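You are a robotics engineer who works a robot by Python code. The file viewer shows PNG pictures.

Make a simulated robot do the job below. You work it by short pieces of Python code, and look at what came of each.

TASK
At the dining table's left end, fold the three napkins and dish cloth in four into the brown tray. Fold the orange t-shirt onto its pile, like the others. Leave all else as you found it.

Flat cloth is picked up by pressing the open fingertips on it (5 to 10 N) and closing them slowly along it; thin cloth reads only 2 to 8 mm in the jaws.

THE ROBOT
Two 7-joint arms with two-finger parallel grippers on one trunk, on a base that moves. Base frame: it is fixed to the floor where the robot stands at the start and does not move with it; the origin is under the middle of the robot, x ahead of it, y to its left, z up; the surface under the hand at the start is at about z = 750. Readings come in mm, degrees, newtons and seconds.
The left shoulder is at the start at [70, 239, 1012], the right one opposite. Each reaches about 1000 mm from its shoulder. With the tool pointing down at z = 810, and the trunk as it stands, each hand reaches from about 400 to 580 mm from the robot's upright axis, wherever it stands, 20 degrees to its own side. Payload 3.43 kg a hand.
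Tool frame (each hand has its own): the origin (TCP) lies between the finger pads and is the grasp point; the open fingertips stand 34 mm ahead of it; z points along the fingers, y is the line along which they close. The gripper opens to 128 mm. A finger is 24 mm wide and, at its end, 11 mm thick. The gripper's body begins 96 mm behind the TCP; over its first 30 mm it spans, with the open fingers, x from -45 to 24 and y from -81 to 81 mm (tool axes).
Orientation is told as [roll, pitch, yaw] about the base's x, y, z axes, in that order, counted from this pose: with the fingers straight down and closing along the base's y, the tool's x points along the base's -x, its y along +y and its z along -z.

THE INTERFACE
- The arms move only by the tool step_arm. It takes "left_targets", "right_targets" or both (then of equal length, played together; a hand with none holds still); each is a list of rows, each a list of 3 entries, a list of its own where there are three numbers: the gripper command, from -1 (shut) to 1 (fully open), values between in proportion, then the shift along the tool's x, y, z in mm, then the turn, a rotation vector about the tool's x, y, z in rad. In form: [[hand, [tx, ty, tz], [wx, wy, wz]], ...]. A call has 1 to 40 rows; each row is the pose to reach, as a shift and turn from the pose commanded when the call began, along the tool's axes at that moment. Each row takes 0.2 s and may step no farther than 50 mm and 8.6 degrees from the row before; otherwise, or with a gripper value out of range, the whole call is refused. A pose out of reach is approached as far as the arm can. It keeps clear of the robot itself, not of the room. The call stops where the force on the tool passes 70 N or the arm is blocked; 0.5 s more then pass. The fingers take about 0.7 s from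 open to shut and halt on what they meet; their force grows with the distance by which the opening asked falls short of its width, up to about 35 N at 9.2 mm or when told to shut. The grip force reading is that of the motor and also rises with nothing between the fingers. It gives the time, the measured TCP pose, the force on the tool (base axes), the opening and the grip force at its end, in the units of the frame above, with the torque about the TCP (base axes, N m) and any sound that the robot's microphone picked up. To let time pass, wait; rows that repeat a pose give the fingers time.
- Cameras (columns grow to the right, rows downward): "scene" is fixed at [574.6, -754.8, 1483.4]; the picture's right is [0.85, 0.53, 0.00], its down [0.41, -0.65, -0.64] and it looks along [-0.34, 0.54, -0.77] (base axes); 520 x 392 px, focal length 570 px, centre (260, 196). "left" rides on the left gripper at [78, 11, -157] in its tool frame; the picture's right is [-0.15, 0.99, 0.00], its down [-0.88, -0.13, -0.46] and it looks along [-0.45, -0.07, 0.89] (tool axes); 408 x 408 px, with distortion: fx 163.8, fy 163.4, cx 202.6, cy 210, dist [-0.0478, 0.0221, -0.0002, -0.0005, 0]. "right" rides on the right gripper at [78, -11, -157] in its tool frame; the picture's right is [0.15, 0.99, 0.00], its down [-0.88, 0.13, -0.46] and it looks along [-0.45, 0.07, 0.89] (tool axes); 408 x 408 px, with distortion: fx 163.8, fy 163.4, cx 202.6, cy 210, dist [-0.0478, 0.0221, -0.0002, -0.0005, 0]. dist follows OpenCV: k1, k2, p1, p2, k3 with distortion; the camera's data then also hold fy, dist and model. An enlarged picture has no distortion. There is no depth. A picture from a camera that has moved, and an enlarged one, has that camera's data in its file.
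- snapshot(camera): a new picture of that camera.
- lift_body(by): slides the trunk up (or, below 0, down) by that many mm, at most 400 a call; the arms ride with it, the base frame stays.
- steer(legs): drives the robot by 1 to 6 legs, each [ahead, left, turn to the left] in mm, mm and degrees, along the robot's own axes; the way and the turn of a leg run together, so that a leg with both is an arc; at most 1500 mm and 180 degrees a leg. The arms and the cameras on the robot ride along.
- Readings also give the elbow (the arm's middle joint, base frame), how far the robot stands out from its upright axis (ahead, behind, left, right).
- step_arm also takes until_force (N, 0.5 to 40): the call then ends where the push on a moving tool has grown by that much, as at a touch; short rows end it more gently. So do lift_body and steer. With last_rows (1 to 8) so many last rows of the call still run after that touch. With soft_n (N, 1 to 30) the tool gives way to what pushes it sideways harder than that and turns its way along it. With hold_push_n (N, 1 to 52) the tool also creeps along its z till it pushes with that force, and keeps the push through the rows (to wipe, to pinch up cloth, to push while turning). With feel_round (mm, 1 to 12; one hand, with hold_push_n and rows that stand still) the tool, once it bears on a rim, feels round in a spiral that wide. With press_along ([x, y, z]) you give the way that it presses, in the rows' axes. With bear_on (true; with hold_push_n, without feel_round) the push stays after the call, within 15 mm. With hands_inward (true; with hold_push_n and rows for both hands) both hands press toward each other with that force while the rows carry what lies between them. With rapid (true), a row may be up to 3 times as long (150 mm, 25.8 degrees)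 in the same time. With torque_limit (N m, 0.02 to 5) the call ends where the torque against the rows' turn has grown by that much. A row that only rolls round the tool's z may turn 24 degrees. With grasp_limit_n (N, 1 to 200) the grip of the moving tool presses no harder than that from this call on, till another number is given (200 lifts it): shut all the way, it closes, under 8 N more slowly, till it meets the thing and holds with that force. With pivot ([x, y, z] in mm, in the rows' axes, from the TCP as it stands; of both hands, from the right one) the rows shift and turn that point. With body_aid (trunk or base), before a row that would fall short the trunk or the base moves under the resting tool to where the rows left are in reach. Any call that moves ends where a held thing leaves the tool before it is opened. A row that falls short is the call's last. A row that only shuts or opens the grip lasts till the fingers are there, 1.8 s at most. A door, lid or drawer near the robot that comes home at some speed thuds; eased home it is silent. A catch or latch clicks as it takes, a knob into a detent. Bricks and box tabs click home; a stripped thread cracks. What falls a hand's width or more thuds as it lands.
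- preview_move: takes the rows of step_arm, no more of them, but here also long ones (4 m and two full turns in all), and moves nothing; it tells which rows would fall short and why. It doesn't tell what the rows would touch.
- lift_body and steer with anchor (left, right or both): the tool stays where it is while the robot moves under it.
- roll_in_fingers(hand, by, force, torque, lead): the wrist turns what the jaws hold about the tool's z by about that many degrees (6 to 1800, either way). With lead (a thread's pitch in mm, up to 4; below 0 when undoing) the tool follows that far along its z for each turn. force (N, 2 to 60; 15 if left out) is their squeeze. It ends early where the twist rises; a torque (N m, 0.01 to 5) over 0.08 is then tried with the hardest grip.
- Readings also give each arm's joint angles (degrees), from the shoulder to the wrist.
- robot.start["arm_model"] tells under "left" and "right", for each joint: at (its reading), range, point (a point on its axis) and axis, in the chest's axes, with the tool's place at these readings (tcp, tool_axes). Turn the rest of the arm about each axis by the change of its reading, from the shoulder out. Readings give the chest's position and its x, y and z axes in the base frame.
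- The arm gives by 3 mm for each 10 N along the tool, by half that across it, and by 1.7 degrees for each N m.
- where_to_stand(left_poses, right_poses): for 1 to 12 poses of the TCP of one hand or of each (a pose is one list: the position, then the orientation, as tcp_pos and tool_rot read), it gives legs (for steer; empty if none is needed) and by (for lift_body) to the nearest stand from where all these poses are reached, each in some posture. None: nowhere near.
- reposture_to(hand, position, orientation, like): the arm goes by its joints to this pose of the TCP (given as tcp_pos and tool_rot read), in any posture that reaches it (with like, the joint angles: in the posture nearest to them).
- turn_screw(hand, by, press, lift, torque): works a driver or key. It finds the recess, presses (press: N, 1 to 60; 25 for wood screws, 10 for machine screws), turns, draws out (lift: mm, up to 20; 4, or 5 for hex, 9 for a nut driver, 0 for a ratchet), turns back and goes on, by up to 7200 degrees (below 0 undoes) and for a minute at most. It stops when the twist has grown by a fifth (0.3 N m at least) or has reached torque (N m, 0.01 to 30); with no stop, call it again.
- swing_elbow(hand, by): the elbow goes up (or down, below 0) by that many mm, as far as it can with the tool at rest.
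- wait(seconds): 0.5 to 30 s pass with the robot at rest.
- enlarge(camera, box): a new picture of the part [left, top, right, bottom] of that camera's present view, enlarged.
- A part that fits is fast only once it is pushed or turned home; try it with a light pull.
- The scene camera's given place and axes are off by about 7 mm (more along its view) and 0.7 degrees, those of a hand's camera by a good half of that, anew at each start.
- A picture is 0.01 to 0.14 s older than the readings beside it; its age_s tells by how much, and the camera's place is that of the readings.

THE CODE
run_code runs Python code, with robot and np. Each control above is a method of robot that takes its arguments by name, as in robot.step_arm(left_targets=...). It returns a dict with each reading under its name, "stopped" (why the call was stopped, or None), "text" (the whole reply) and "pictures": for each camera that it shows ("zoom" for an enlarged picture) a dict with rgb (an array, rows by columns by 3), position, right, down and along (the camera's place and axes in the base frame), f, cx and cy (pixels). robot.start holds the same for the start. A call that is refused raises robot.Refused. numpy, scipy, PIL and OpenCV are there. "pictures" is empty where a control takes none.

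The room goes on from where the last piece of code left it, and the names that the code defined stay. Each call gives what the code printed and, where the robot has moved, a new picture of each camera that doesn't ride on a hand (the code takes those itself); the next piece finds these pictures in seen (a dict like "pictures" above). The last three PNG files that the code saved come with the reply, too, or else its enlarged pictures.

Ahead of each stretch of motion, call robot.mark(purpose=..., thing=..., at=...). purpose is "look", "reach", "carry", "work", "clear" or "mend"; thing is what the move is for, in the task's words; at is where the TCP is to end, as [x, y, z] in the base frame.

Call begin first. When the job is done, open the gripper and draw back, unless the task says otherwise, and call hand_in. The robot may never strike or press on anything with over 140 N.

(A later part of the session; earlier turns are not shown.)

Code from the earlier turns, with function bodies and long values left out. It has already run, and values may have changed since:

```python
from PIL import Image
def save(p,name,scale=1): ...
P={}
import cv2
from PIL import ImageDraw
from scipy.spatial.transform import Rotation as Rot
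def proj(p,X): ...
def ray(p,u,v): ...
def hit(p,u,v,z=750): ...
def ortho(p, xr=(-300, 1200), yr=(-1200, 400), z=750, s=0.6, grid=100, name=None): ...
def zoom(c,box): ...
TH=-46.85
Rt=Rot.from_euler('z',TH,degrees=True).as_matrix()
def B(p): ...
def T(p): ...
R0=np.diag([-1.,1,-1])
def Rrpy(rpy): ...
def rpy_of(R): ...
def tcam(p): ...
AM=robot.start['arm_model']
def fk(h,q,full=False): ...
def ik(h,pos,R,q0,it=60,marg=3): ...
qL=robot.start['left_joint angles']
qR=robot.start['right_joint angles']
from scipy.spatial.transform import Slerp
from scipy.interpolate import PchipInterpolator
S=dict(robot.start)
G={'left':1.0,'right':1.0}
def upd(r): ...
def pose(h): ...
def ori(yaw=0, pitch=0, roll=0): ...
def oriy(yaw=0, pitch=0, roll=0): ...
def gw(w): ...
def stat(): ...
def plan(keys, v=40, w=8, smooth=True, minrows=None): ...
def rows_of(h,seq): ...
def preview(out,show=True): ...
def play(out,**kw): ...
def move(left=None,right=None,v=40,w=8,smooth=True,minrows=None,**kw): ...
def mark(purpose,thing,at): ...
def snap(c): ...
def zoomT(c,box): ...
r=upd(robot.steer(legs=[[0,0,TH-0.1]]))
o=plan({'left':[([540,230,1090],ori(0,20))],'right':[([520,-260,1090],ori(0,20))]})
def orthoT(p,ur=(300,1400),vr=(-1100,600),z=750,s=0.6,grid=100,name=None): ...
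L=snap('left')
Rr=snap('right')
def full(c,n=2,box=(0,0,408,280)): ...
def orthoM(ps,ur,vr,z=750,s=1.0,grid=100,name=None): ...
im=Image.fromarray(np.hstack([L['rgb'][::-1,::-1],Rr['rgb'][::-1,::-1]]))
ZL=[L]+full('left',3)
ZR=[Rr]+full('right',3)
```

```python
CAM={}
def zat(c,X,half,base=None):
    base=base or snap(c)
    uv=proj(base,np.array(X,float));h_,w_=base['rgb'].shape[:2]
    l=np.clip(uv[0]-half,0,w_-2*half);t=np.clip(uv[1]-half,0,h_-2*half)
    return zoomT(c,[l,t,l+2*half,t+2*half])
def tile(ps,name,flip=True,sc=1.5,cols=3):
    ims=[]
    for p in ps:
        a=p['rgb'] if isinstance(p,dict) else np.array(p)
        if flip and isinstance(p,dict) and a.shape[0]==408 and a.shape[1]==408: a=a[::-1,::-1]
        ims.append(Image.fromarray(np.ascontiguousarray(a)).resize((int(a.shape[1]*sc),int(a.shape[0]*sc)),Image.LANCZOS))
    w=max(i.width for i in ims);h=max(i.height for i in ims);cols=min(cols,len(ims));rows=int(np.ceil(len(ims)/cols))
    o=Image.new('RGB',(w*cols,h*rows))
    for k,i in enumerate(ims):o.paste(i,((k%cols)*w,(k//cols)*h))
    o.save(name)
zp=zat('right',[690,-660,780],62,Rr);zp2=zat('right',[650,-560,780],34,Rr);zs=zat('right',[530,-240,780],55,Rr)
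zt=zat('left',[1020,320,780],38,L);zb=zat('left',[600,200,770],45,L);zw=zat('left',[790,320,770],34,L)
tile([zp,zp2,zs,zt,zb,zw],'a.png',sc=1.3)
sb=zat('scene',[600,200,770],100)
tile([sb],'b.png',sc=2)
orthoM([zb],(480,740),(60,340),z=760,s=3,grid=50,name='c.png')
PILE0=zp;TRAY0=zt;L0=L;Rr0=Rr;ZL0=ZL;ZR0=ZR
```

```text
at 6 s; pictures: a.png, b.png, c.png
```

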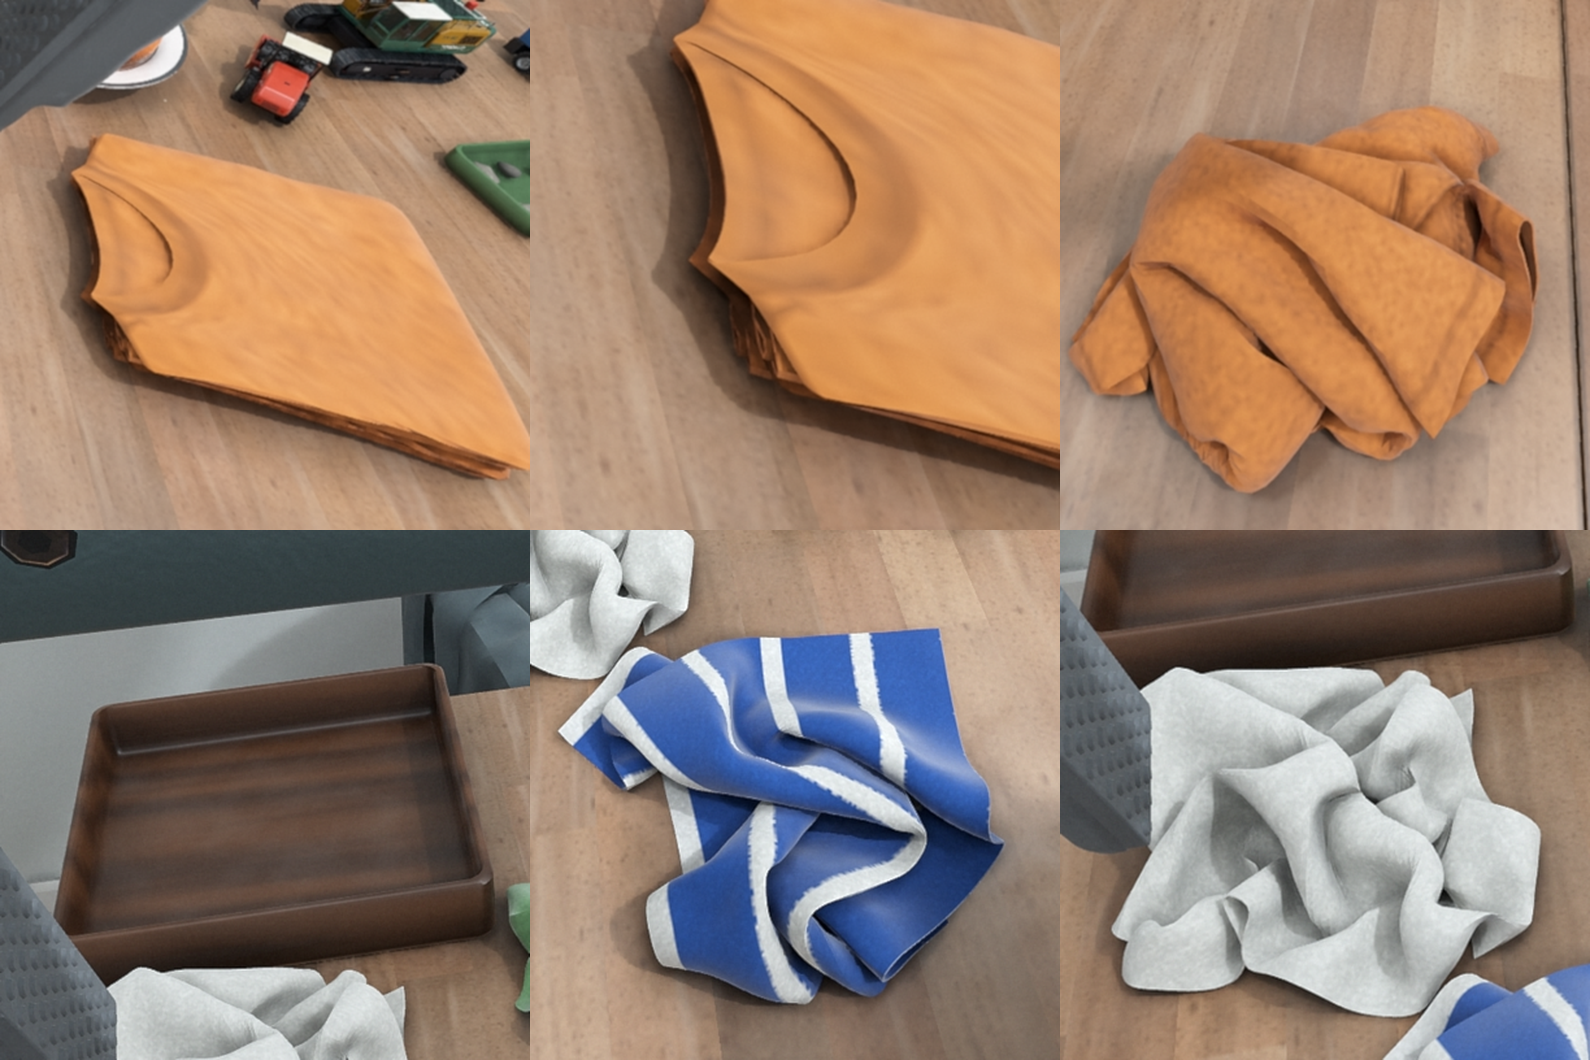

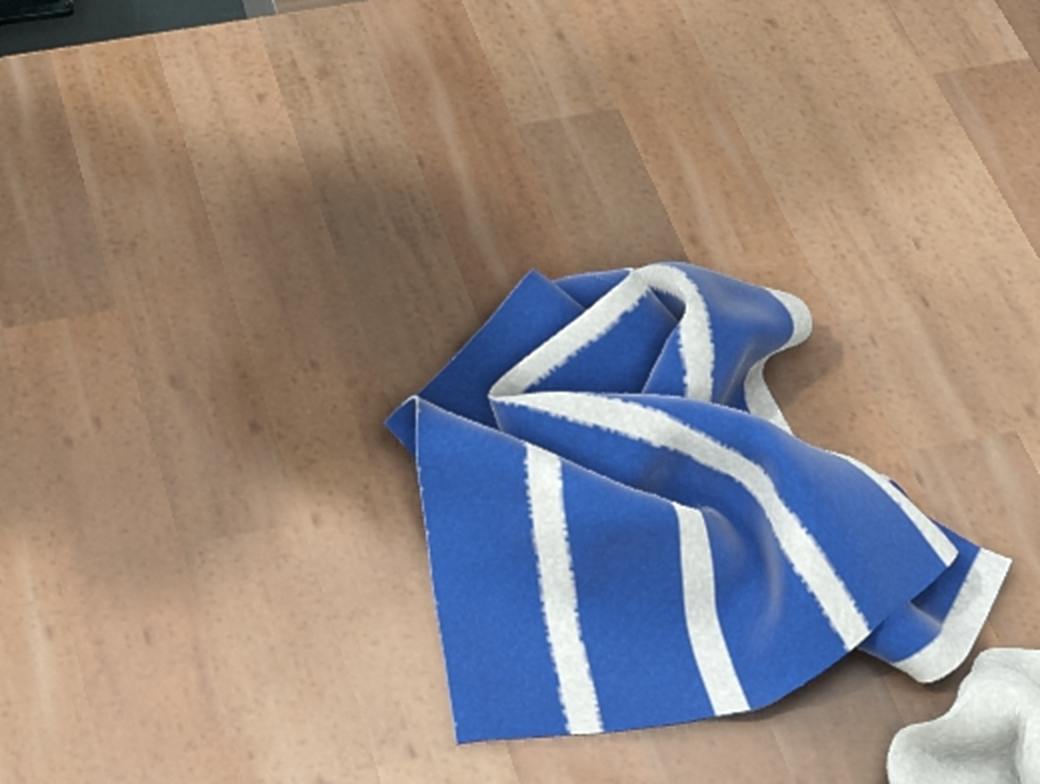

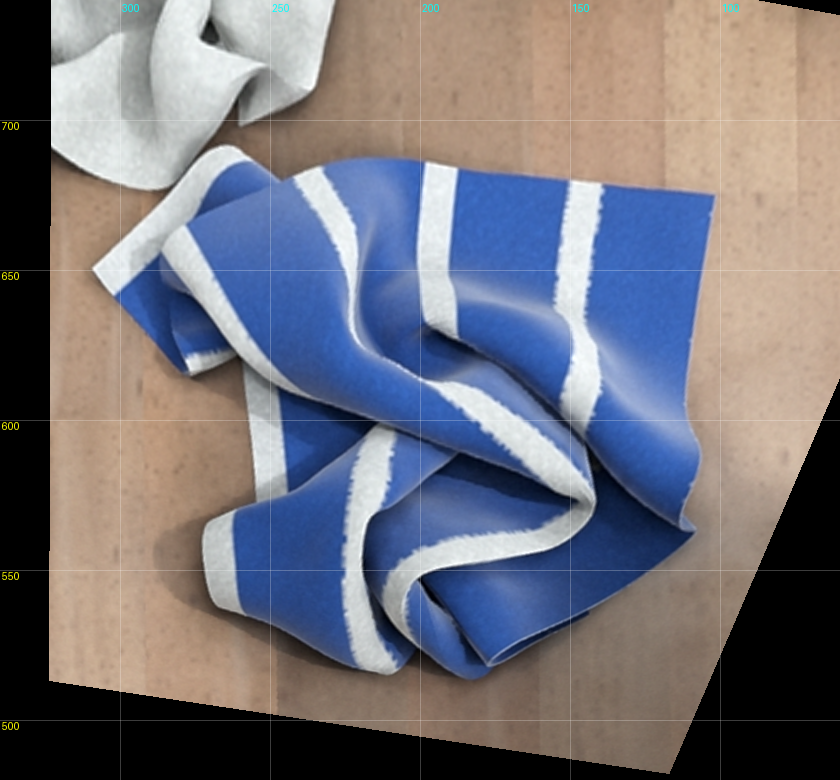

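```python
def tri(obs):
    A=np.zeros((3,3));b=np.zeros(3);ds=[]
    for p,uv in obs:
        d=ray(p,*uv);M=np.eye(3)-np.outer(d,d);A+=M;b+=M@p['position'];ds.append((M,p['position']))
    X=np.linalg.solve(A,b);return X.round(1),[round(float(np.linalg.norm(M@(X-c))),1) for M,c in ds]
def via(p,u,v,z): return proj(p,np.array([u,v,z],float))
print('A',tri([(zb,via(zb,675,102,760)),(sb,(457/2,742/2))]),hit(zb,*via(zb,675,102,760),752),hit(sb,457/2,742/2,752))
print('B',tri([(zb,via(zb,650,308.5,760)),(sb,(1011/2,560/2))]),hit(zb,*via(zb,650,308.5,760),752),hit(sb,1011/2,560/2,752))
def chestT():
    return T(S['chest position']),Rt.T@np.array(S['chest axes']).T
def ikT(h,p,R,q0=None,dch=(0,0,0)):
    c,A=chestT();c=c+np.array(dch)
    return ik(h,A.T@(np.array(p,float)-c),A.T@R,S[h+'_joint angles'] if q0 is None else q0,it=150)
q0=np.array(S['right_joint angles']);qf=q0+[0,0,0,0,180,0,180];qf[5]=-q0[5]
print(qf)
for yaw in(0,84,150): print(yaw,ikT('right',[655,118,900],ori(yaw),qf,(0,70,120)))
print(ikT('right',[655,118,900],ori(84),q0+[0,0,0,0,0,0,270],(0,70,120)))
print(ikT('left',[650,300,950],ori(-90),None,(0,70,120)))
# robot base outline from the scene camera
sc=snap('scene');SC0=sc
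for zz in(200,250,300): print(zz,[hit(sc,*uv,zz)[:2].round() for uv in[(297,184),(154,201),(185,204),(268,195)]])
print('estop start',[ (hit(P['right'],360,51,zz)[:2]).round() for zz in (200,250,300)])
print('front start',[[ (hit(P['left'],*uv,zz)[:2]).round() for uv in[(183,70),(232,62),(130,20)]] for zz in (150,200,250,300)])
```

```text
A (array([683.5, 100.6, 748. ]), [2.7, 2.7]) [679.68283711  99.56255437 752.        ] [686.32777745 101.88673784 752.        ]
B (array([658.2, 313.5, 748.2]), [3.5, 3.5]) [654.23518523 309.74117545 752.        ] [660.63831759 314.96517897 752.        ]
[ 146.1   46.8 -112.7  114.   114.   -84.6   60.1]
0 (array([ 106.29641659,    0.93089259, -117.40373378,   73.20928944,
        114.91137518,  -70.14033589,   62.77636398]), True)
84 (array([ 102.22231112,    2.68338474, -110.13154487,   73.1237022 ,
        107.95727217,  -75.33571994,  -19.14443668]), True)
150 (array([  99.4727719 ,    3.55285994, -105.31757518,   73.14708731,
        103.62189887,  -78.84892729,  -84.1046889 ]), True)
(array([ 111.97556161,   -2.79093542, -128.30679333,   73.12411512,
        -53.47875872,   62.83365074,  153.99233699]), True)
(array([ 95.86714261,  39.89796941, -90.61001359,  92.85620597,
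        94.62414263, -93.03645436, -35.86353191]), True)
200 [array([-126.,  223.]), array([-142., -200.]), array([-113., -112.]), array([-101.,  130.])]
250 [array([-84., 211.]), array([ -99., -196.]), array([ -72., -112.]), array([-60., 121.])]
300 [array([-43., 198.]), array([ -57., -192.]), array([ -31., -111.]), array([-19., 112.])]
estop start [array([-113.,  251.]), array([-92., 217.]), array([-71., 183.])]
front start [[array([ 275., -113.]), array([279., 105.]), array([  94., -291.])], [array([ 288., -110.]), array([292.,  96.]), array([ 117., -278.])], [array([ 301., -107.]), array([305.,  87.]), array([ 140., -266.])], [array([ 315., -104.]), array([318.,  78.]), array([ 163., -253.])]]
at 6 s; pictures: none, as the robot has not moved
```

```python
def repo(h,p,R,like=None):
    kw={} if like is None else {'like':[float(x) for x in like]}
    r=upd(robot.reposture_to(hand=h,position=B(p).tolist(),orientation=rpy_of(Rt@R).tolist(),**kw))
    if r['stopped']:print('STOPPED',r['stopped'])
    return r
def drive(u=None,v=None,hd=0,**kw):
    x,y,a=S['robot x, y, heading'];cur=T([x,y,0]);tu=cur[0] if u is None else u;tv=cur[1] if v is None else v
    d=B([tu-cur[0],tv-cur[1],0]);d=Rot.from_euler('z',-a,degrees=True).apply(d)
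    turn=0 if hd is None else TH+hd-a
    r=upd(robot.steer(legs=[[float(d[0]),float(d[1]),float(turn)]],**kw))
    if r['stopped']:print('STOPPED',r['stopped'])
    return r
mark('reach','dish cloth',[655,118,880])
drive(10,70)
q,ok=ikT('right',[650,118,880],ori(84),qf);print(q,ok)
r=repo('right',[650,118,880],ori(84),q);stat()
Rr=snap('right');z=zat('right',[660,130,750],70,Rr)
tile([Rr,z],'a.png')
orthoM([Rr,z],(560,760),(40,340),z=750,s=3,grid=50,name='b.png')
```

```text
[ 110.02295812    5.41484264 -105.90823405   76.05673423  112.95290741
  -82.01791791  -17.76790954] True
left tcp [ 545.  312. 1090.] tip [ 557.  313. 1058.] rpy [ -0. -20.   1.] w 128.1 gf 0.1 F [ 0.3 -0.3  0.5] q [124, 47, -84, 113, 105, -102, 69] elb [ 340.  601. 1192.]
right tcp [650. 118. 880.] tip [650. 118. 846.] rpy [ 0.  0. 84.] w 128.1 gf 0.1 F [ 0.1 -0.1  0.1] q [111, 5, -107, 77, 114, -82, -17] elb [ 485. -178. 1156.]
robot [10. 69.] 0.1 chest z 1011.1 t 14.3 stopped None
at 14 s; pictures: scene, a.png, b.png
```

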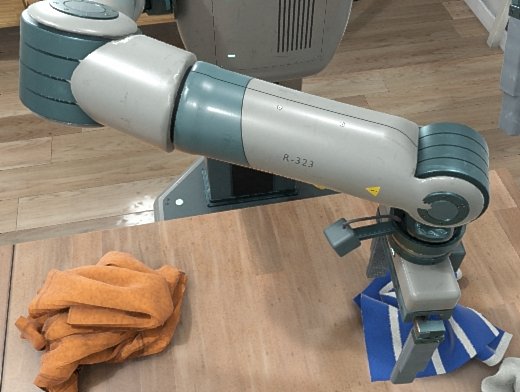

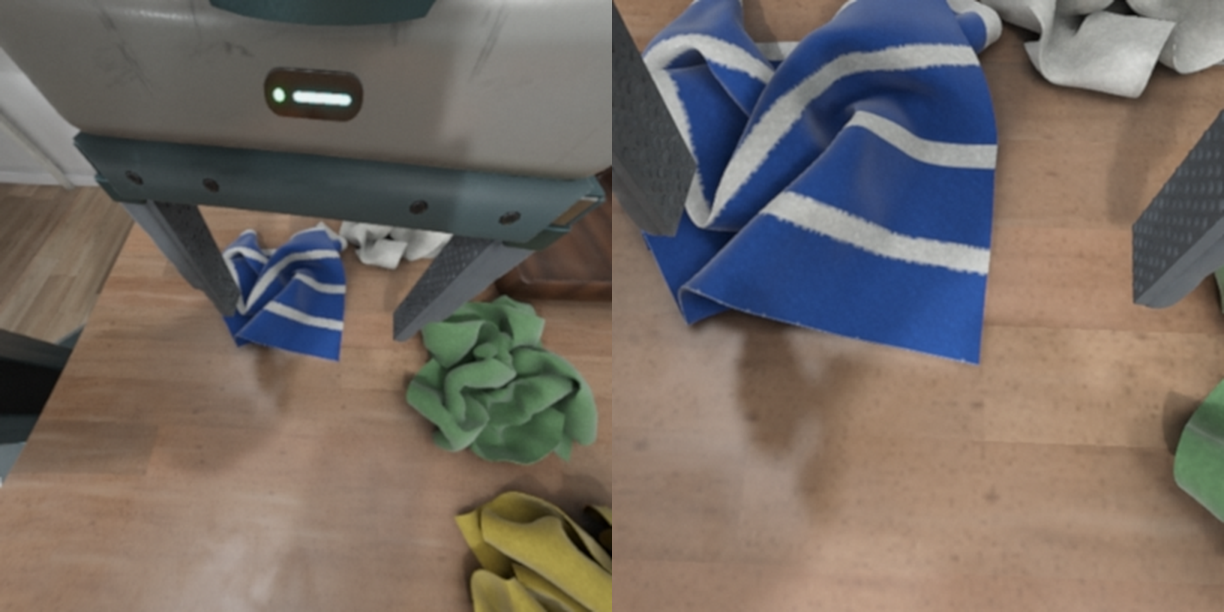

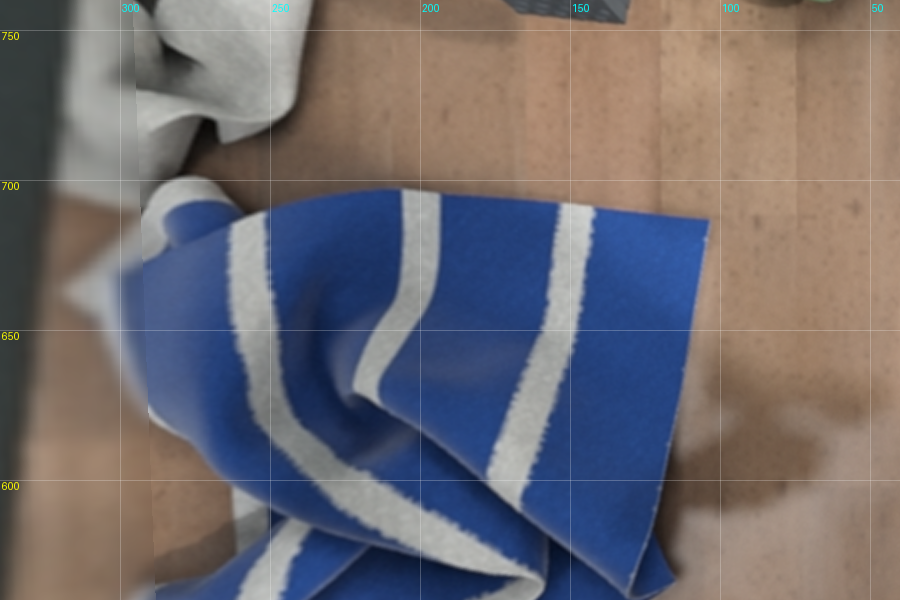

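```python
CAL=[('scene',[tcam(P['scene'])]),('left',[tcam(P['left'])]),('right',[tcam(P['right'])]),('left',ZL0),('right',ZR0),('right',[Rr]+full('right',3))]
sc=snap('scene');CAL.append(('scene',[SC0]))
mark('reach','dish cloth',[657,121,784])
move(right=[([657,121,797],ori(84),gw(44))],v=30);stat()
r=move(right=[([657,121,775],ori(84),gw(44))],v=5,until_force=4);print(r['text']);stat()
Rr=snap('right');z=zat('right',[660,120,750],60,Rr)
tile([Rr,z],'a.png')
```

```text
left tcp [ 545.  312. 1090.] tip [ 557.  313. 1058.] rpy [ -0. -20.   1.] w 128.1 gf 0.1 F [-0.2  0.2  0. ] q [124, 47, -84, 113, 105, -102, 69] elb [ 340.  601. 1192.]
right tcp [658. 121. 797.] tip [658. 121. 763.] rpy [-0.  0. 84.] w 44.1 gf 0.1 F [-0.1 -0.4  0.3] q [104, 5, -109, 77, 108, -76, -16] elb [ 500. -174. 1104.]
robot [10. 69.] 0.1 chest z 1011.1 t 15.4 stopped None
STOPPED: stopped in row 5 (right hand): the force on the tool changed by as much as was asked; the commanded pose now lies on the row's line, as far along as the tool got
clock: 16.8
left_tcp_pos: [600.9, -184.0, 1090.2]
left_tool_rot: [-0.1, -20.1, -45.7]
left_force: [-0.4, 0.0, 0.3]
left_torque: [0.0, -0.04, 0.03]
left_width: 128.1
left_grip_force: 0.1
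left_joint angles: [124.2, 47.1, -83.7, 112.7, 105.2, -101.7, 68.6]
left_elbow: [671.0, 163.0, 1191.0]
right_tcp_pos: [537.8, -396.0, 785.2]
right_tool_rot: [-0.1, 0.1, 37.2]
right_force: [-0.5, -0.6, 1.8]
right_torque: [0.01, -0.08, 0.02]
right_width: 44.1
right_grip_force: 0.1
right_joint angles: [103.6, 4.5, -109.9, 77.5, 107.5, -75.1, -15.7]
right_elbow: [217.0, -484.0, 1101.0]
right joints allow a turn about the tool's z of: [210.0, -150.0]
trunk travel left (down, up): [-491.0, 449.0]
robot x, y, heading: [57.4, 40.0, -46.8]
stands out: [710.0, 300.0, 600.0, 320.0]
chest position: [62.6, 37.6, 1010.4]
chest axes: [[0.6841, -0.7294, -0.0042], [0.7294, 0.6841, -0.0013], [0.0038, -0.0022, 1.0]]
stopped in row 5 (right hand): the force on the tool changed by as much as was asked; the commanded pose now lies on the row's line, as far along as the tool got
left tcp [ 545.  313. 1090.] tip [ 557.  313. 1058.] rpy [ -0. -20.   1.] w 128.1 gf 0.1 F [-0.3 -0.3  0.3] q [124, 47, -84, 113, 105, -102, 69] elb [ 340.  601. 1191.]
right tcp [657. 122. 785.] tip [657. 121. 751.] rpy [-0.  0. 84.] w 44.1 gf 0.1 F [ 0.1 -0.8  1.8] q [104, 4, -110, 78, 108, -75, -16] elb [ 502. -173. 1101.]
robot [10. 69.] 0.1 chest z 1010.4 t 16.8 stopped stopped in row 5 (right hand): the force on the tool changed by as much as was asked; the commanded pose now lies on the row's line, as far along as the tool got
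at 17 s; pictures: scene, a.png
```

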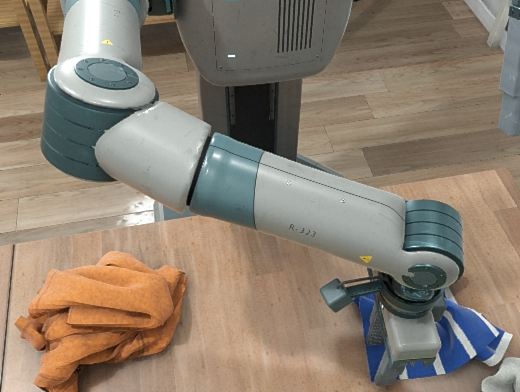

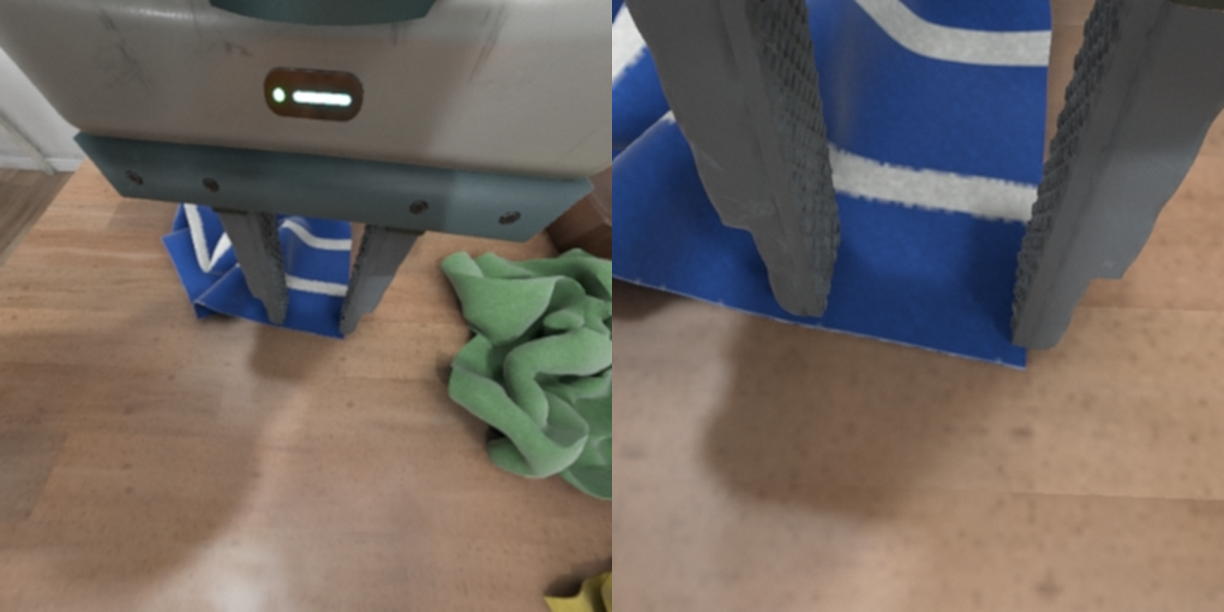

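```python
CAL.append(('right',[Rr]+full('right',3)))
def pinch(hs,F=7,n=8,extra=2):
    kw={}
    for h in hs:
        gs=list(np.linspace(G[h],-1,n+1)[1:]);kw[h+'_targets']=[[G[h],[0,0,0],[0,0,0]]]*1+[[float(g),[0,0,0],[0,0,0]] for g in gs]+[[-1,[0,0,0],[0,0,0]]]*extra
    r=upd(robot.step_arm(hold_push_n=F,**kw))
    for h in hs:G[h]=-1
    if r['stopped']:print('STOPPED',r['stopped'])
    return r
r=pinch(['right']);print(r['text'][-400:]);stat()
Rr=snap('right');z=zat('right',[660,120,750],50,Rr)
tile([Rr,z],'a.png')
```

```text
, 4.6, -109.7, 77.2, 107.4, -75.3, -15.8]
right_elbow: [217.0, -484.0, 1099.0]
right joints allow a turn about the tool's z of: [210.0, -150.0]
trunk travel left (down, up): [-491.0, 449.0]
robot x, y, heading: [57.4, 40.0, -46.8]
stands out: [710.0, 300.0, 600.0, 320.0]
chest position: [62.2, 37.9, 1010.5]
chest axes: [[0.6841, -0.7294, -0.0036], [0.7294, 0.6841, -0.0012], [0.0034, -0.0018, 1.0]]
left tcp [ 545.  312. 1091.] tip [ 556.  313. 1059.] rpy [ -0. -20.   1.] w 128.1 gf 0.0 F [0.1 0.1 0.3] q [124, 47, -84, 113, 105, -102, 69] elb [ 340.  601. 1191.]
right tcp [657. 121. 785.] tip [657. 121. 751.] rpy [ 0.  0. 84.] w 2.4 gf 34.6 F [-0.5 -0.5  6.6] q [103, 5, -110, 77, 107, -75, -16] elb [ 502. -173. 1099.]
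robot [10. 69.] 0.1 chest z 1010.5 t 25.0 stopped None
at 25 s; pictures: scene, a.png
```

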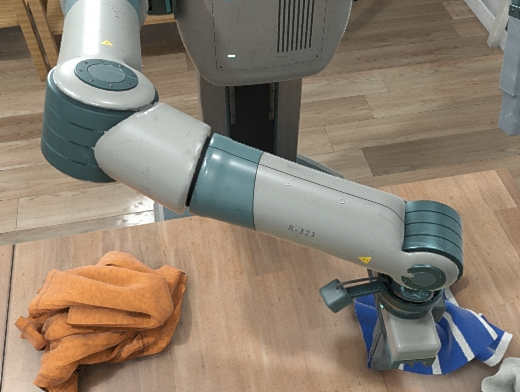

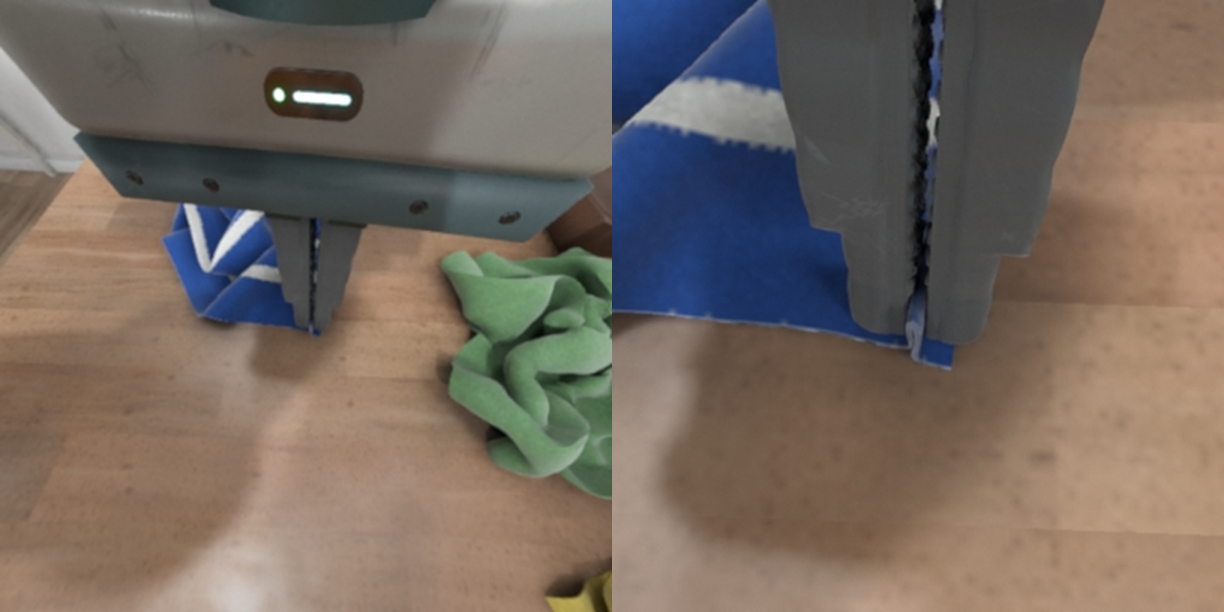

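```python
from scipy.optimize import least_squares
def ortho_raw(ps,ur=(370,1160),vr=(-700,445),z=750,s=1.0):
    return np.array(orthoM(ps,ur,vr,z,s,grid=0))
def woodmask(im):
    f=cv2.GaussianBlur(im,(0,0),1.5).astype(float)+1
    rg=f[...,0]/f[...,1];gb=f[...,1]/f[...,2]
    return (rg>1.08)&(rg<1.42)&(gb>1.03)&(gb<1.42)&(f[...,0]>95)
def hp(im):
    g=np.log(cv2.cvtColor(im,cv2.COLOR_RGB2GRAY).astype(np.float32)+5)
    return cv2.GaussianBlur(g,(0,0),1.0)-cv2.GaussianBlur(g,(0,0),5)
def matches(CAL,ur=(370,1160),vr=(-700,445),hs=30,sr=14,thr=.55):
    O=[ortho_raw(ps,ur,vr) for c,ps in CAL];M=[cv2.erode(woodmask(o).astype(np.uint8),np.ones((2*hs+9,2*hs+9),np.uint8),borderValue=0) for o in O];Hh=[hp(o) for o in O]
    out=[]
    for i in range(len(O)):
        for j in range(i+1,len(O)):
            if np.allclose(CAL[i][1][0]['position'],CAL[j][1][0]['position'],atol=3):continue
            m=M[i]&M[j]
            for r in range(hs+sr,m.shape[0]-hs-sr,25):
                for c in range(hs+sr,m.shape[1]-hs-sr,25):
                    if not m[r,c]:continue
                    t=Hh[i][r-hs:r+hs+1,c-hs:c+hs+1];w=Hh[j][r-hs-sr:r+hs+sr+1,c-hs-sr:c+hs+sr+1]
                    cc=cv2.matchTemplate(w,t,cv2.TM_CCOEFF_NORMED);a,b=np.unravel_index(cc.argmax(),cc.shape)
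                    if cc[a,b]<thr or not(2<a<2*sr-2 and 2<b<2*sr-2):continue
                    c2=cc.copy();c2[max(0,a-3):a+4,max(0,b-3):b+4]=-1
                    if cc[a,b]-c2.max()<.05:continue
                    da=.5*(cc[a-1,b]-cc[a+1,b])/(cc[a-1,b]-2*cc[a,b]+cc[a+1,b]);db=.5*(cc[a,b-1]-cc[a,b+1])/(cc[a,b-1]-2*cc[a,b]+cc[a,b+1])
                    Xi=np.array([ur[1]-r-.5,vr[1]-c-.5,750]);Xj=Xi-[a+da-sr,b+db-sr,0]
                    out.append((i,j,Xi,Xj))
    return out
def camR(p): return np.stack([p['right'],p['down'],p['along']],1)
def calib(CAL,MM):
    names=['scene','left','right']
    pos=np.array([ps[0]['position'] for c,ps in CAL]);RR=np.array([camR(ps[0]) for c,ps in CAL]);ci=np.array([names.index(c) for c,ps in CAL])
    I=np.array([m[0] for m in MM]);J=np.array([m[1] for m in MM])
    di=np.einsum('nji,nj->ni',RR[I],np.array([m[2] for m in MM])-pos[I]);dj=np.einsum('nji,nj->ni',RR[J],np.array([m[3] for m in MM])-pos[J])
    def pts(x,K,d):
        x=x[:18].reshape(3,6);dR=Rot.from_rotvec(np.radians(x[:,3:])).as_matrix()
        p=pos+np.einsum('nij,nj->ni',RR,x[ci,:3]);R=RR@dR[ci]
        dd=np.einsum('nij,nj->ni',R[K],d);return (p[K]+dd*((750-p[K,2])/dd[:,2])[:,None])[:,:2]
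    sig=np.array([7,7,10,.7,.7,.7]+[4,4,4,.4,.4,.4]*2)
    f=lambda x:np.r_[(pts(x,I,di)-pts(x,J,dj)).ravel()/1.5,x/sig]
    r=least_squares(f,np.zeros(18),loss='soft_l1');e=np.linalg.norm(pts(r.x,I,di)-pts(r.x,J,dj),axis=1);e0=np.linalg.norm(pts(r.x*0,I,di)-pts(r.x*0,J,dj),axis=1)
    print('n',len(MM),'med before',np.median(e0).round(2),'after',np.median(e).round(2));print(r.x.reshape(3,6).round(2))
    import collections
    print({k:(v,np.median(e[(I==k[0])&(J==k[1])]).round(1)) for k,v in collections.Counter(zip(I.tolist(),J.tolist())).items()})
    return {n:r.x.reshape(3,6)[i] for i,n in enumerate(names)}
MM=matches(CAL);DC=calib(CAL,MM)
```

```text
n 1265 med before 4.46 after 0.28
[[ 7.37  1.05 11.75  0.12 -0.57 -0.61]
 [-0.65 -2.62  2.88  0.02  0.5  -0.2 ]
 [ 5.66 -2.48  4.06 -0.39  0.38 -0.76]]
{(0, 1): (27, np.float64(0.4)), (0, 2): (46, np.float64(0.3)), (0, 3): (83, np.float64(0.2)), (0, 4): (55, np.float64(0.1)), (0, 5): (42, np.float64(0.3)), (0, 7): (30, np.float64(0.4)), (1, 2): (3, np.float64(0.6)), (1, 3): (37, np.float64(0.4)), (1, 4): (5, np.float64(0.5)), (1, 5): (2, np.float64(0.9)), (1, 6): (27, np.float64(0.4)), (1, 7): (3, np.float64(1.0)), (2, 3): (83, np.float64(0.4)), (2, 4): (106, np.float64(0.3)), (2, 5): (23, np.float64(0.6)), (2, 6): (47, np.float64(0.3)), (2, 7): (13, np.float64(0.4)), (3, 4): (171, np.float64(0.2)), (3, 5): (70, np.float64(0.3)), (3, 6): (94, np.float64(0.2)), (3, 7): (30, np.float64(0.5)), (4, 5): (66, np.float64(0.3)), (4, 6): (67, np.float64(0.1)), (4, 7): (25, np.float64(0.4)), (5, 6): (54, np.float64(0.3)), (5, 7): (27, np.float64(0.5)), (6, 7): (29, np.float64(0.4))}
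at 25 s; pictures: none, as the robot has not moved
```

```python
def corr(c,q):
    q=dict(q);R=camR(q);d=DC[c];q['position']=q['position']+R@d[:3];R=R@Rot.from_rotvec(np.radians(d[3:])).as_matrix()
    q['right'],q['down'],q['along']=R.T;return q
def snap(c): return corr(c,tcam(robot.snapshot(camera=c)['pictures'][c]))
def zoomT(c,box): return corr(c,tcam(zoom(c,box)))
print('A',hit(corr('left',zb),*via(zb,675,102,760),751),'B',hit(corr('left',zb),*via(zb,650,308.5,760),751),hit(corr('scene',sb),1011/2,560/2,751))
def look(c,ctr,half,z=751,s=None,n=1,name=None,grid=50):
    # ortho view about ctr (u,v), from enlarged pictures
    base=snap(c);ur=(ctr[0]-half,ctr[0]+half);vr=(ctr[1]-half,ctr[1]+half);ps=[base];h_,w_=base['rgb'].shape[:2]
    for i in range(n):
        for j in range(n):
            a=2*half/n;C=np.array([[ur[0]+(i+k)*a,vr[0]+(j+l)*a,z] for k in(0,1) for l in(0,1)]);uv=proj(base,C)
            if (uv[:,0]<-5e3).any():continue
            lo=np.clip(uv.min(0)-3,0,[w_-20,h_-20]);hi=np.clip(uv.max(0)+3,lo+20,[w_,h_])
            try: ps.append(zoomT(c,[lo[0],lo[1],hi[0],hi[1]]))
            except Exception as e: print(e)
    s=s or 400/half
    return orthoM(ps,ur,vr,z,s,grid,name),ps
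mark('work','dish cloth',[640,90,890])
move(right=[([655,121,830],None),([640,95,890],ori(88))],left=[([580,330,1030],ori(-45,10),gw(80)),([620,340,960],ori(-90),gw(60))],v=30);stat()
L=snap('left');Rr=snap('right')
im,ps=look('left',(620,230),150,name='b.png')
tile([L,ps[-1],Rr],'a.png',sc=1.3)
```

```text
A [679.58295697 103.98528927 751.        ] B [652.82618431 312.5622515  751.        ] [651.11535968 314.49843345 751.        ]
left tcp [620. 339. 960.] tip [620. 339. 926.] rpy [ -0.  -0. -90.] w 60.0 gf 0.0 F [-0.2 -0.1  0.3] q [107, 44, -86, 95, 104, -104, -36] elb [ 399.  581. 1108.]
right tcp [640.  94. 887.] tip [640.  94. 853.] rpy [-0.  0. 88.] w 2.4 gf 35.1 F [-0.4 -0.1  0.3] q [111, 9, -105, 82, 112, -82, -20] elb [ 484. -208. 1157.]
robot [10. 69.] 0.1 chest z 1009.6 t 28.7 stopped None
at 29 s; pictures: scene, b.png, a.png
```

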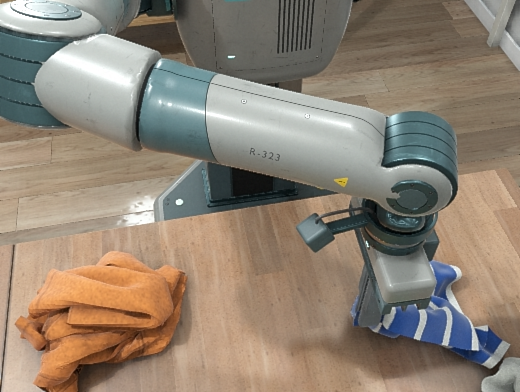

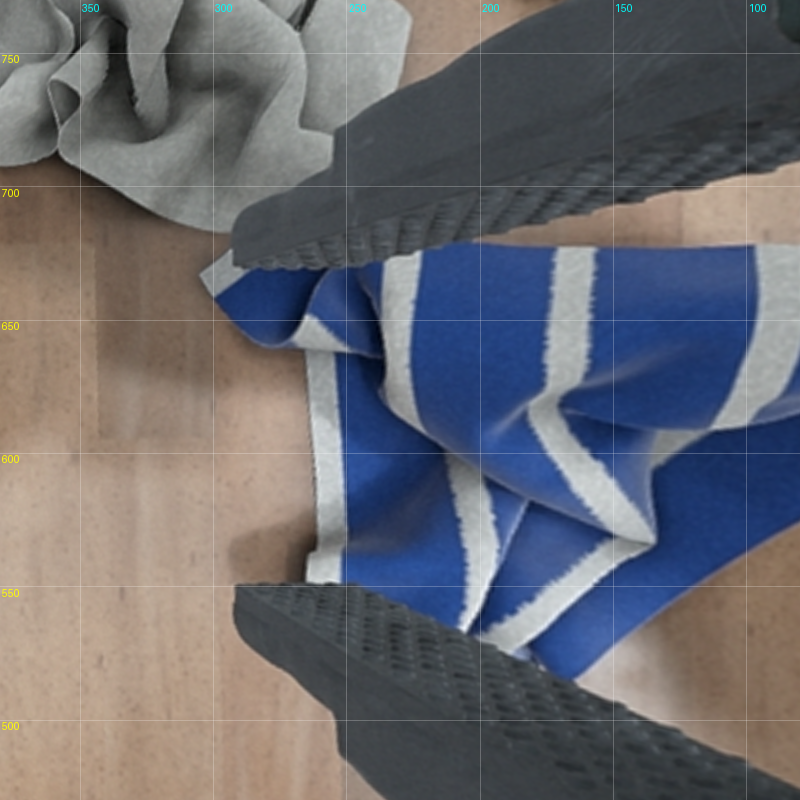

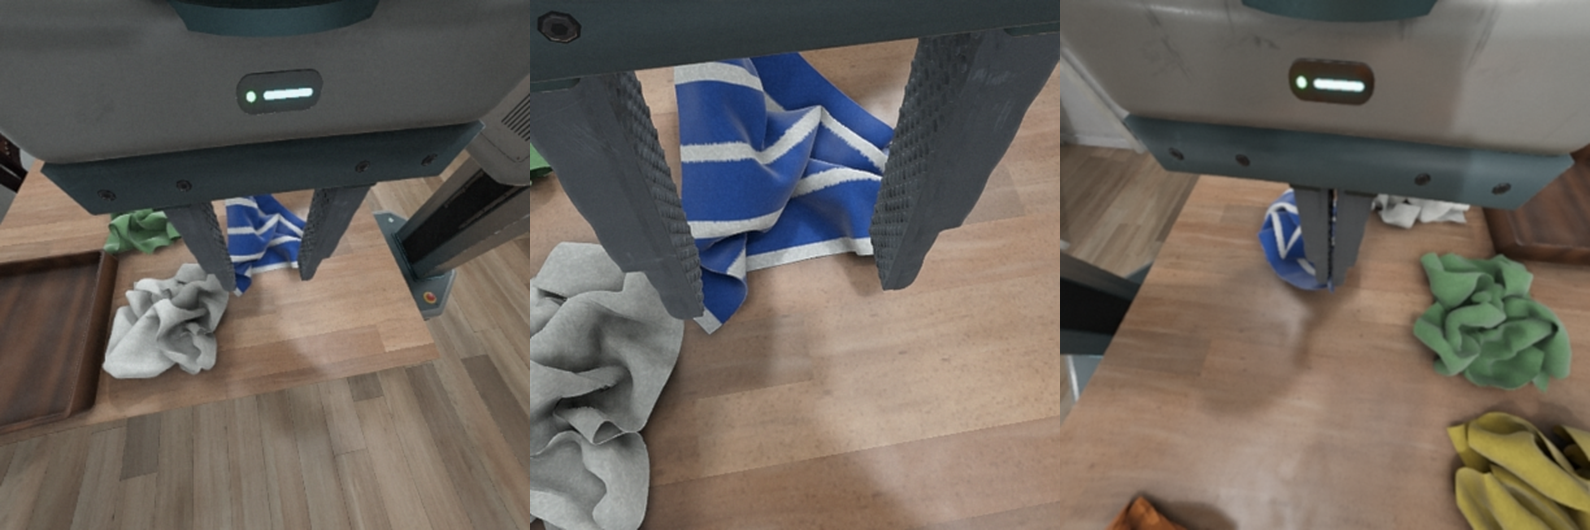

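```python
s1=zat('scene',[650,250,780],60);l1=zat('left',[650,280,760],25)
tile([s1,l1],'a.png',sc=1.6)
```

```text
at 29 s; pictures: a.png
```

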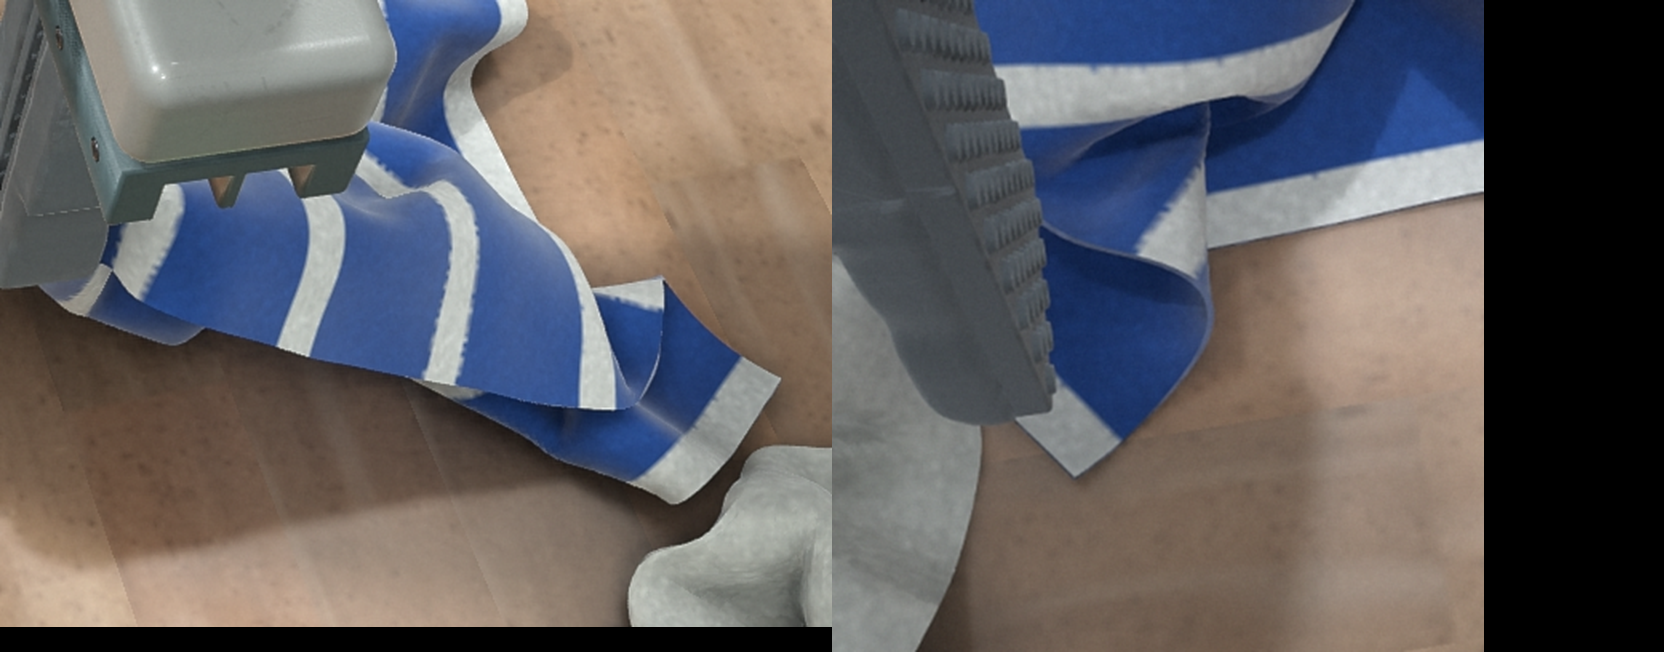

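```python
mark('work','dish cloth',[595,-15,880])
move(right=[([595,-15,880],ori(80))],left=[([620,290,950],None)],v=25);stat()
s1=zat('scene',[620,170,780],90)
im,ps=look('left',(620,200),150,name='b.png')
tile([s1,ps[-1]],'a.png',sc=1.6)
```

```text
left tcp [621. 290. 950.] tip [621. 290. 916.] rpy [ -0.  -0. -90.] w 60.0 gf 0.1 F [-0.5  0.3  0.1] q [105, 39, -86, 96, 104, -103, -31] elb [ 421.  553. 1108.]
right tcp [595. -15. 880.] tip [595. -15. 846.] rpy [ 0.  0. 80.] w 2.4 gf 35.2 F [-0.6 -0.5  0.1] q [114, 25, -108, 101, 111, -79, -10] elb [ 452. -319. 1169.]
robot [10. 69.] 0.1 chest z 1011.0 t 30.4 stopped None
at 30 s; pictures: scene, b.png, a.png
```

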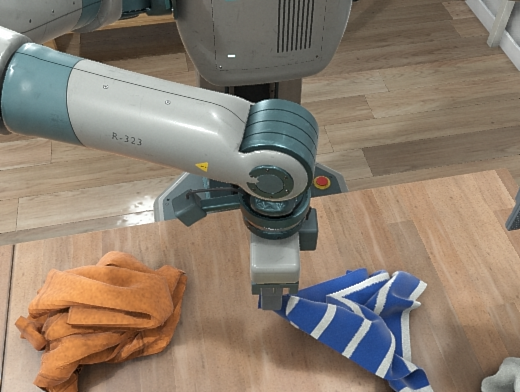

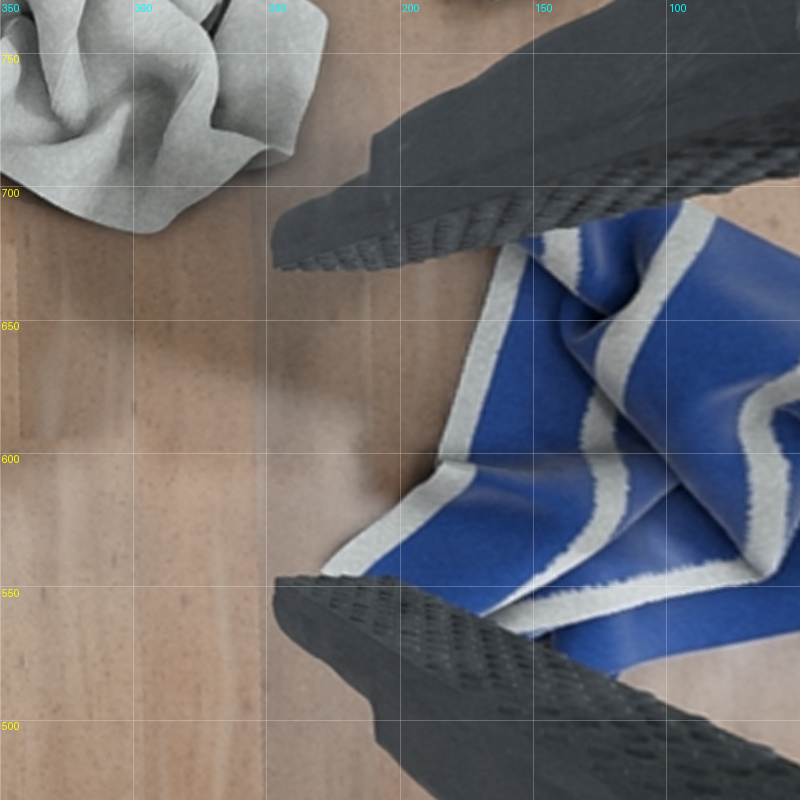

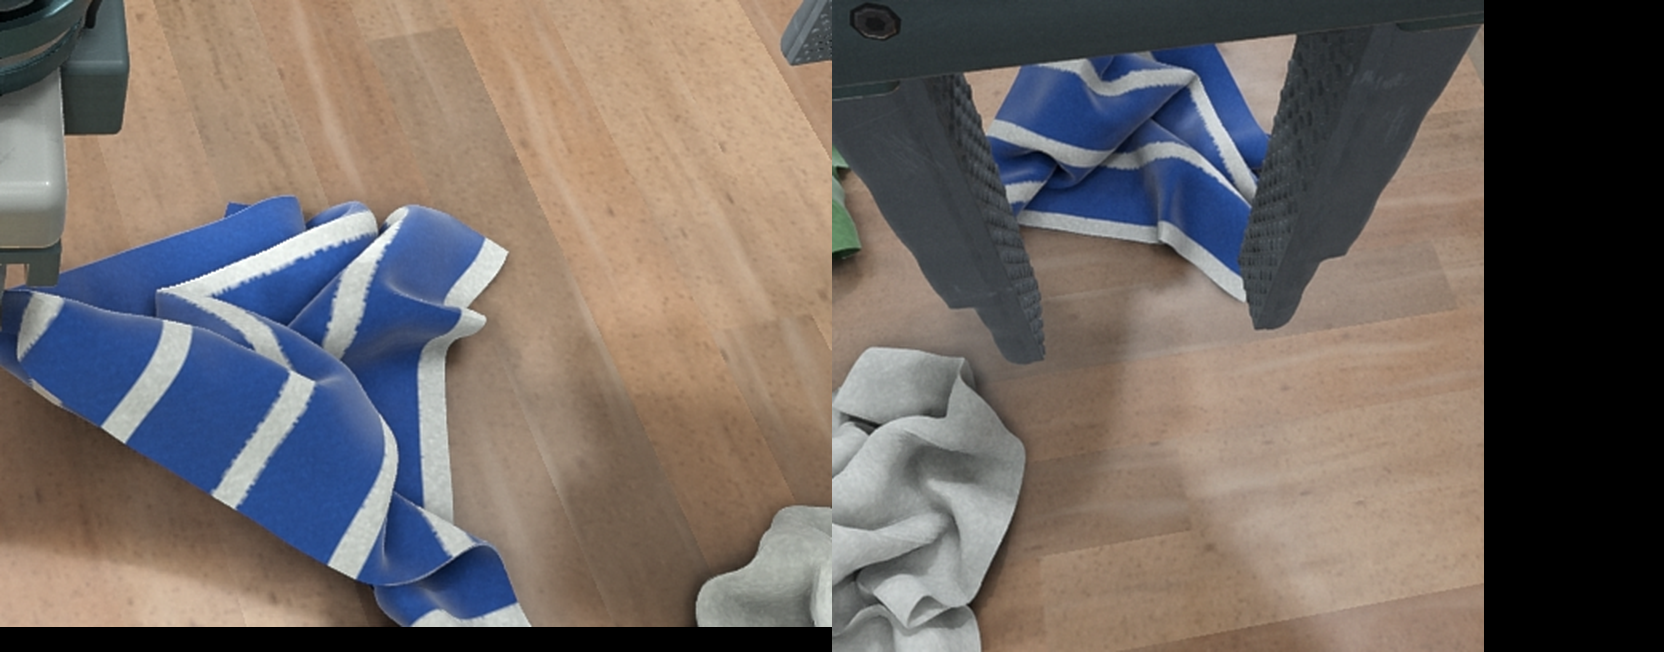

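```python
mark('reach','dish cloth',[700,200,890])
move(left=[([700,205,890],ori(-100),gw(70))],v=35);stat()
im,ps=look('left',(700,170),90,name='b.png',grid=20)
im,ps2=look('right',(700,170),90,name='c.png',grid=20)
tile([ps[-1],ps2[-1]],'a.png',sc=1.6)
```

```text
left tcp [700. 206. 890.] tip [700. 206. 856.] rpy [   0.    0. -100.] w 69.9 gf 0.0 F [-0.4 -0.4  0.6] q [100, 25, -88, 79, 98, -97, -45] elb [ 477.  460. 1081.]
right tcp [595. -16. 879.] tip [595. -16. 845.] rpy [ 0.  0. 80.] w 2.4 gf 35.2 F [ 0.1 -0.4  0.2] q [115, 25, -108, 101, 111, -79, -10] elb [ 451. -320. 1168.]
robot [10. 69.] 0.1 chest z 1009.7 t 32.5 stopped None
at 32 s; pictures: scene, b.png, c.png, a.png
```

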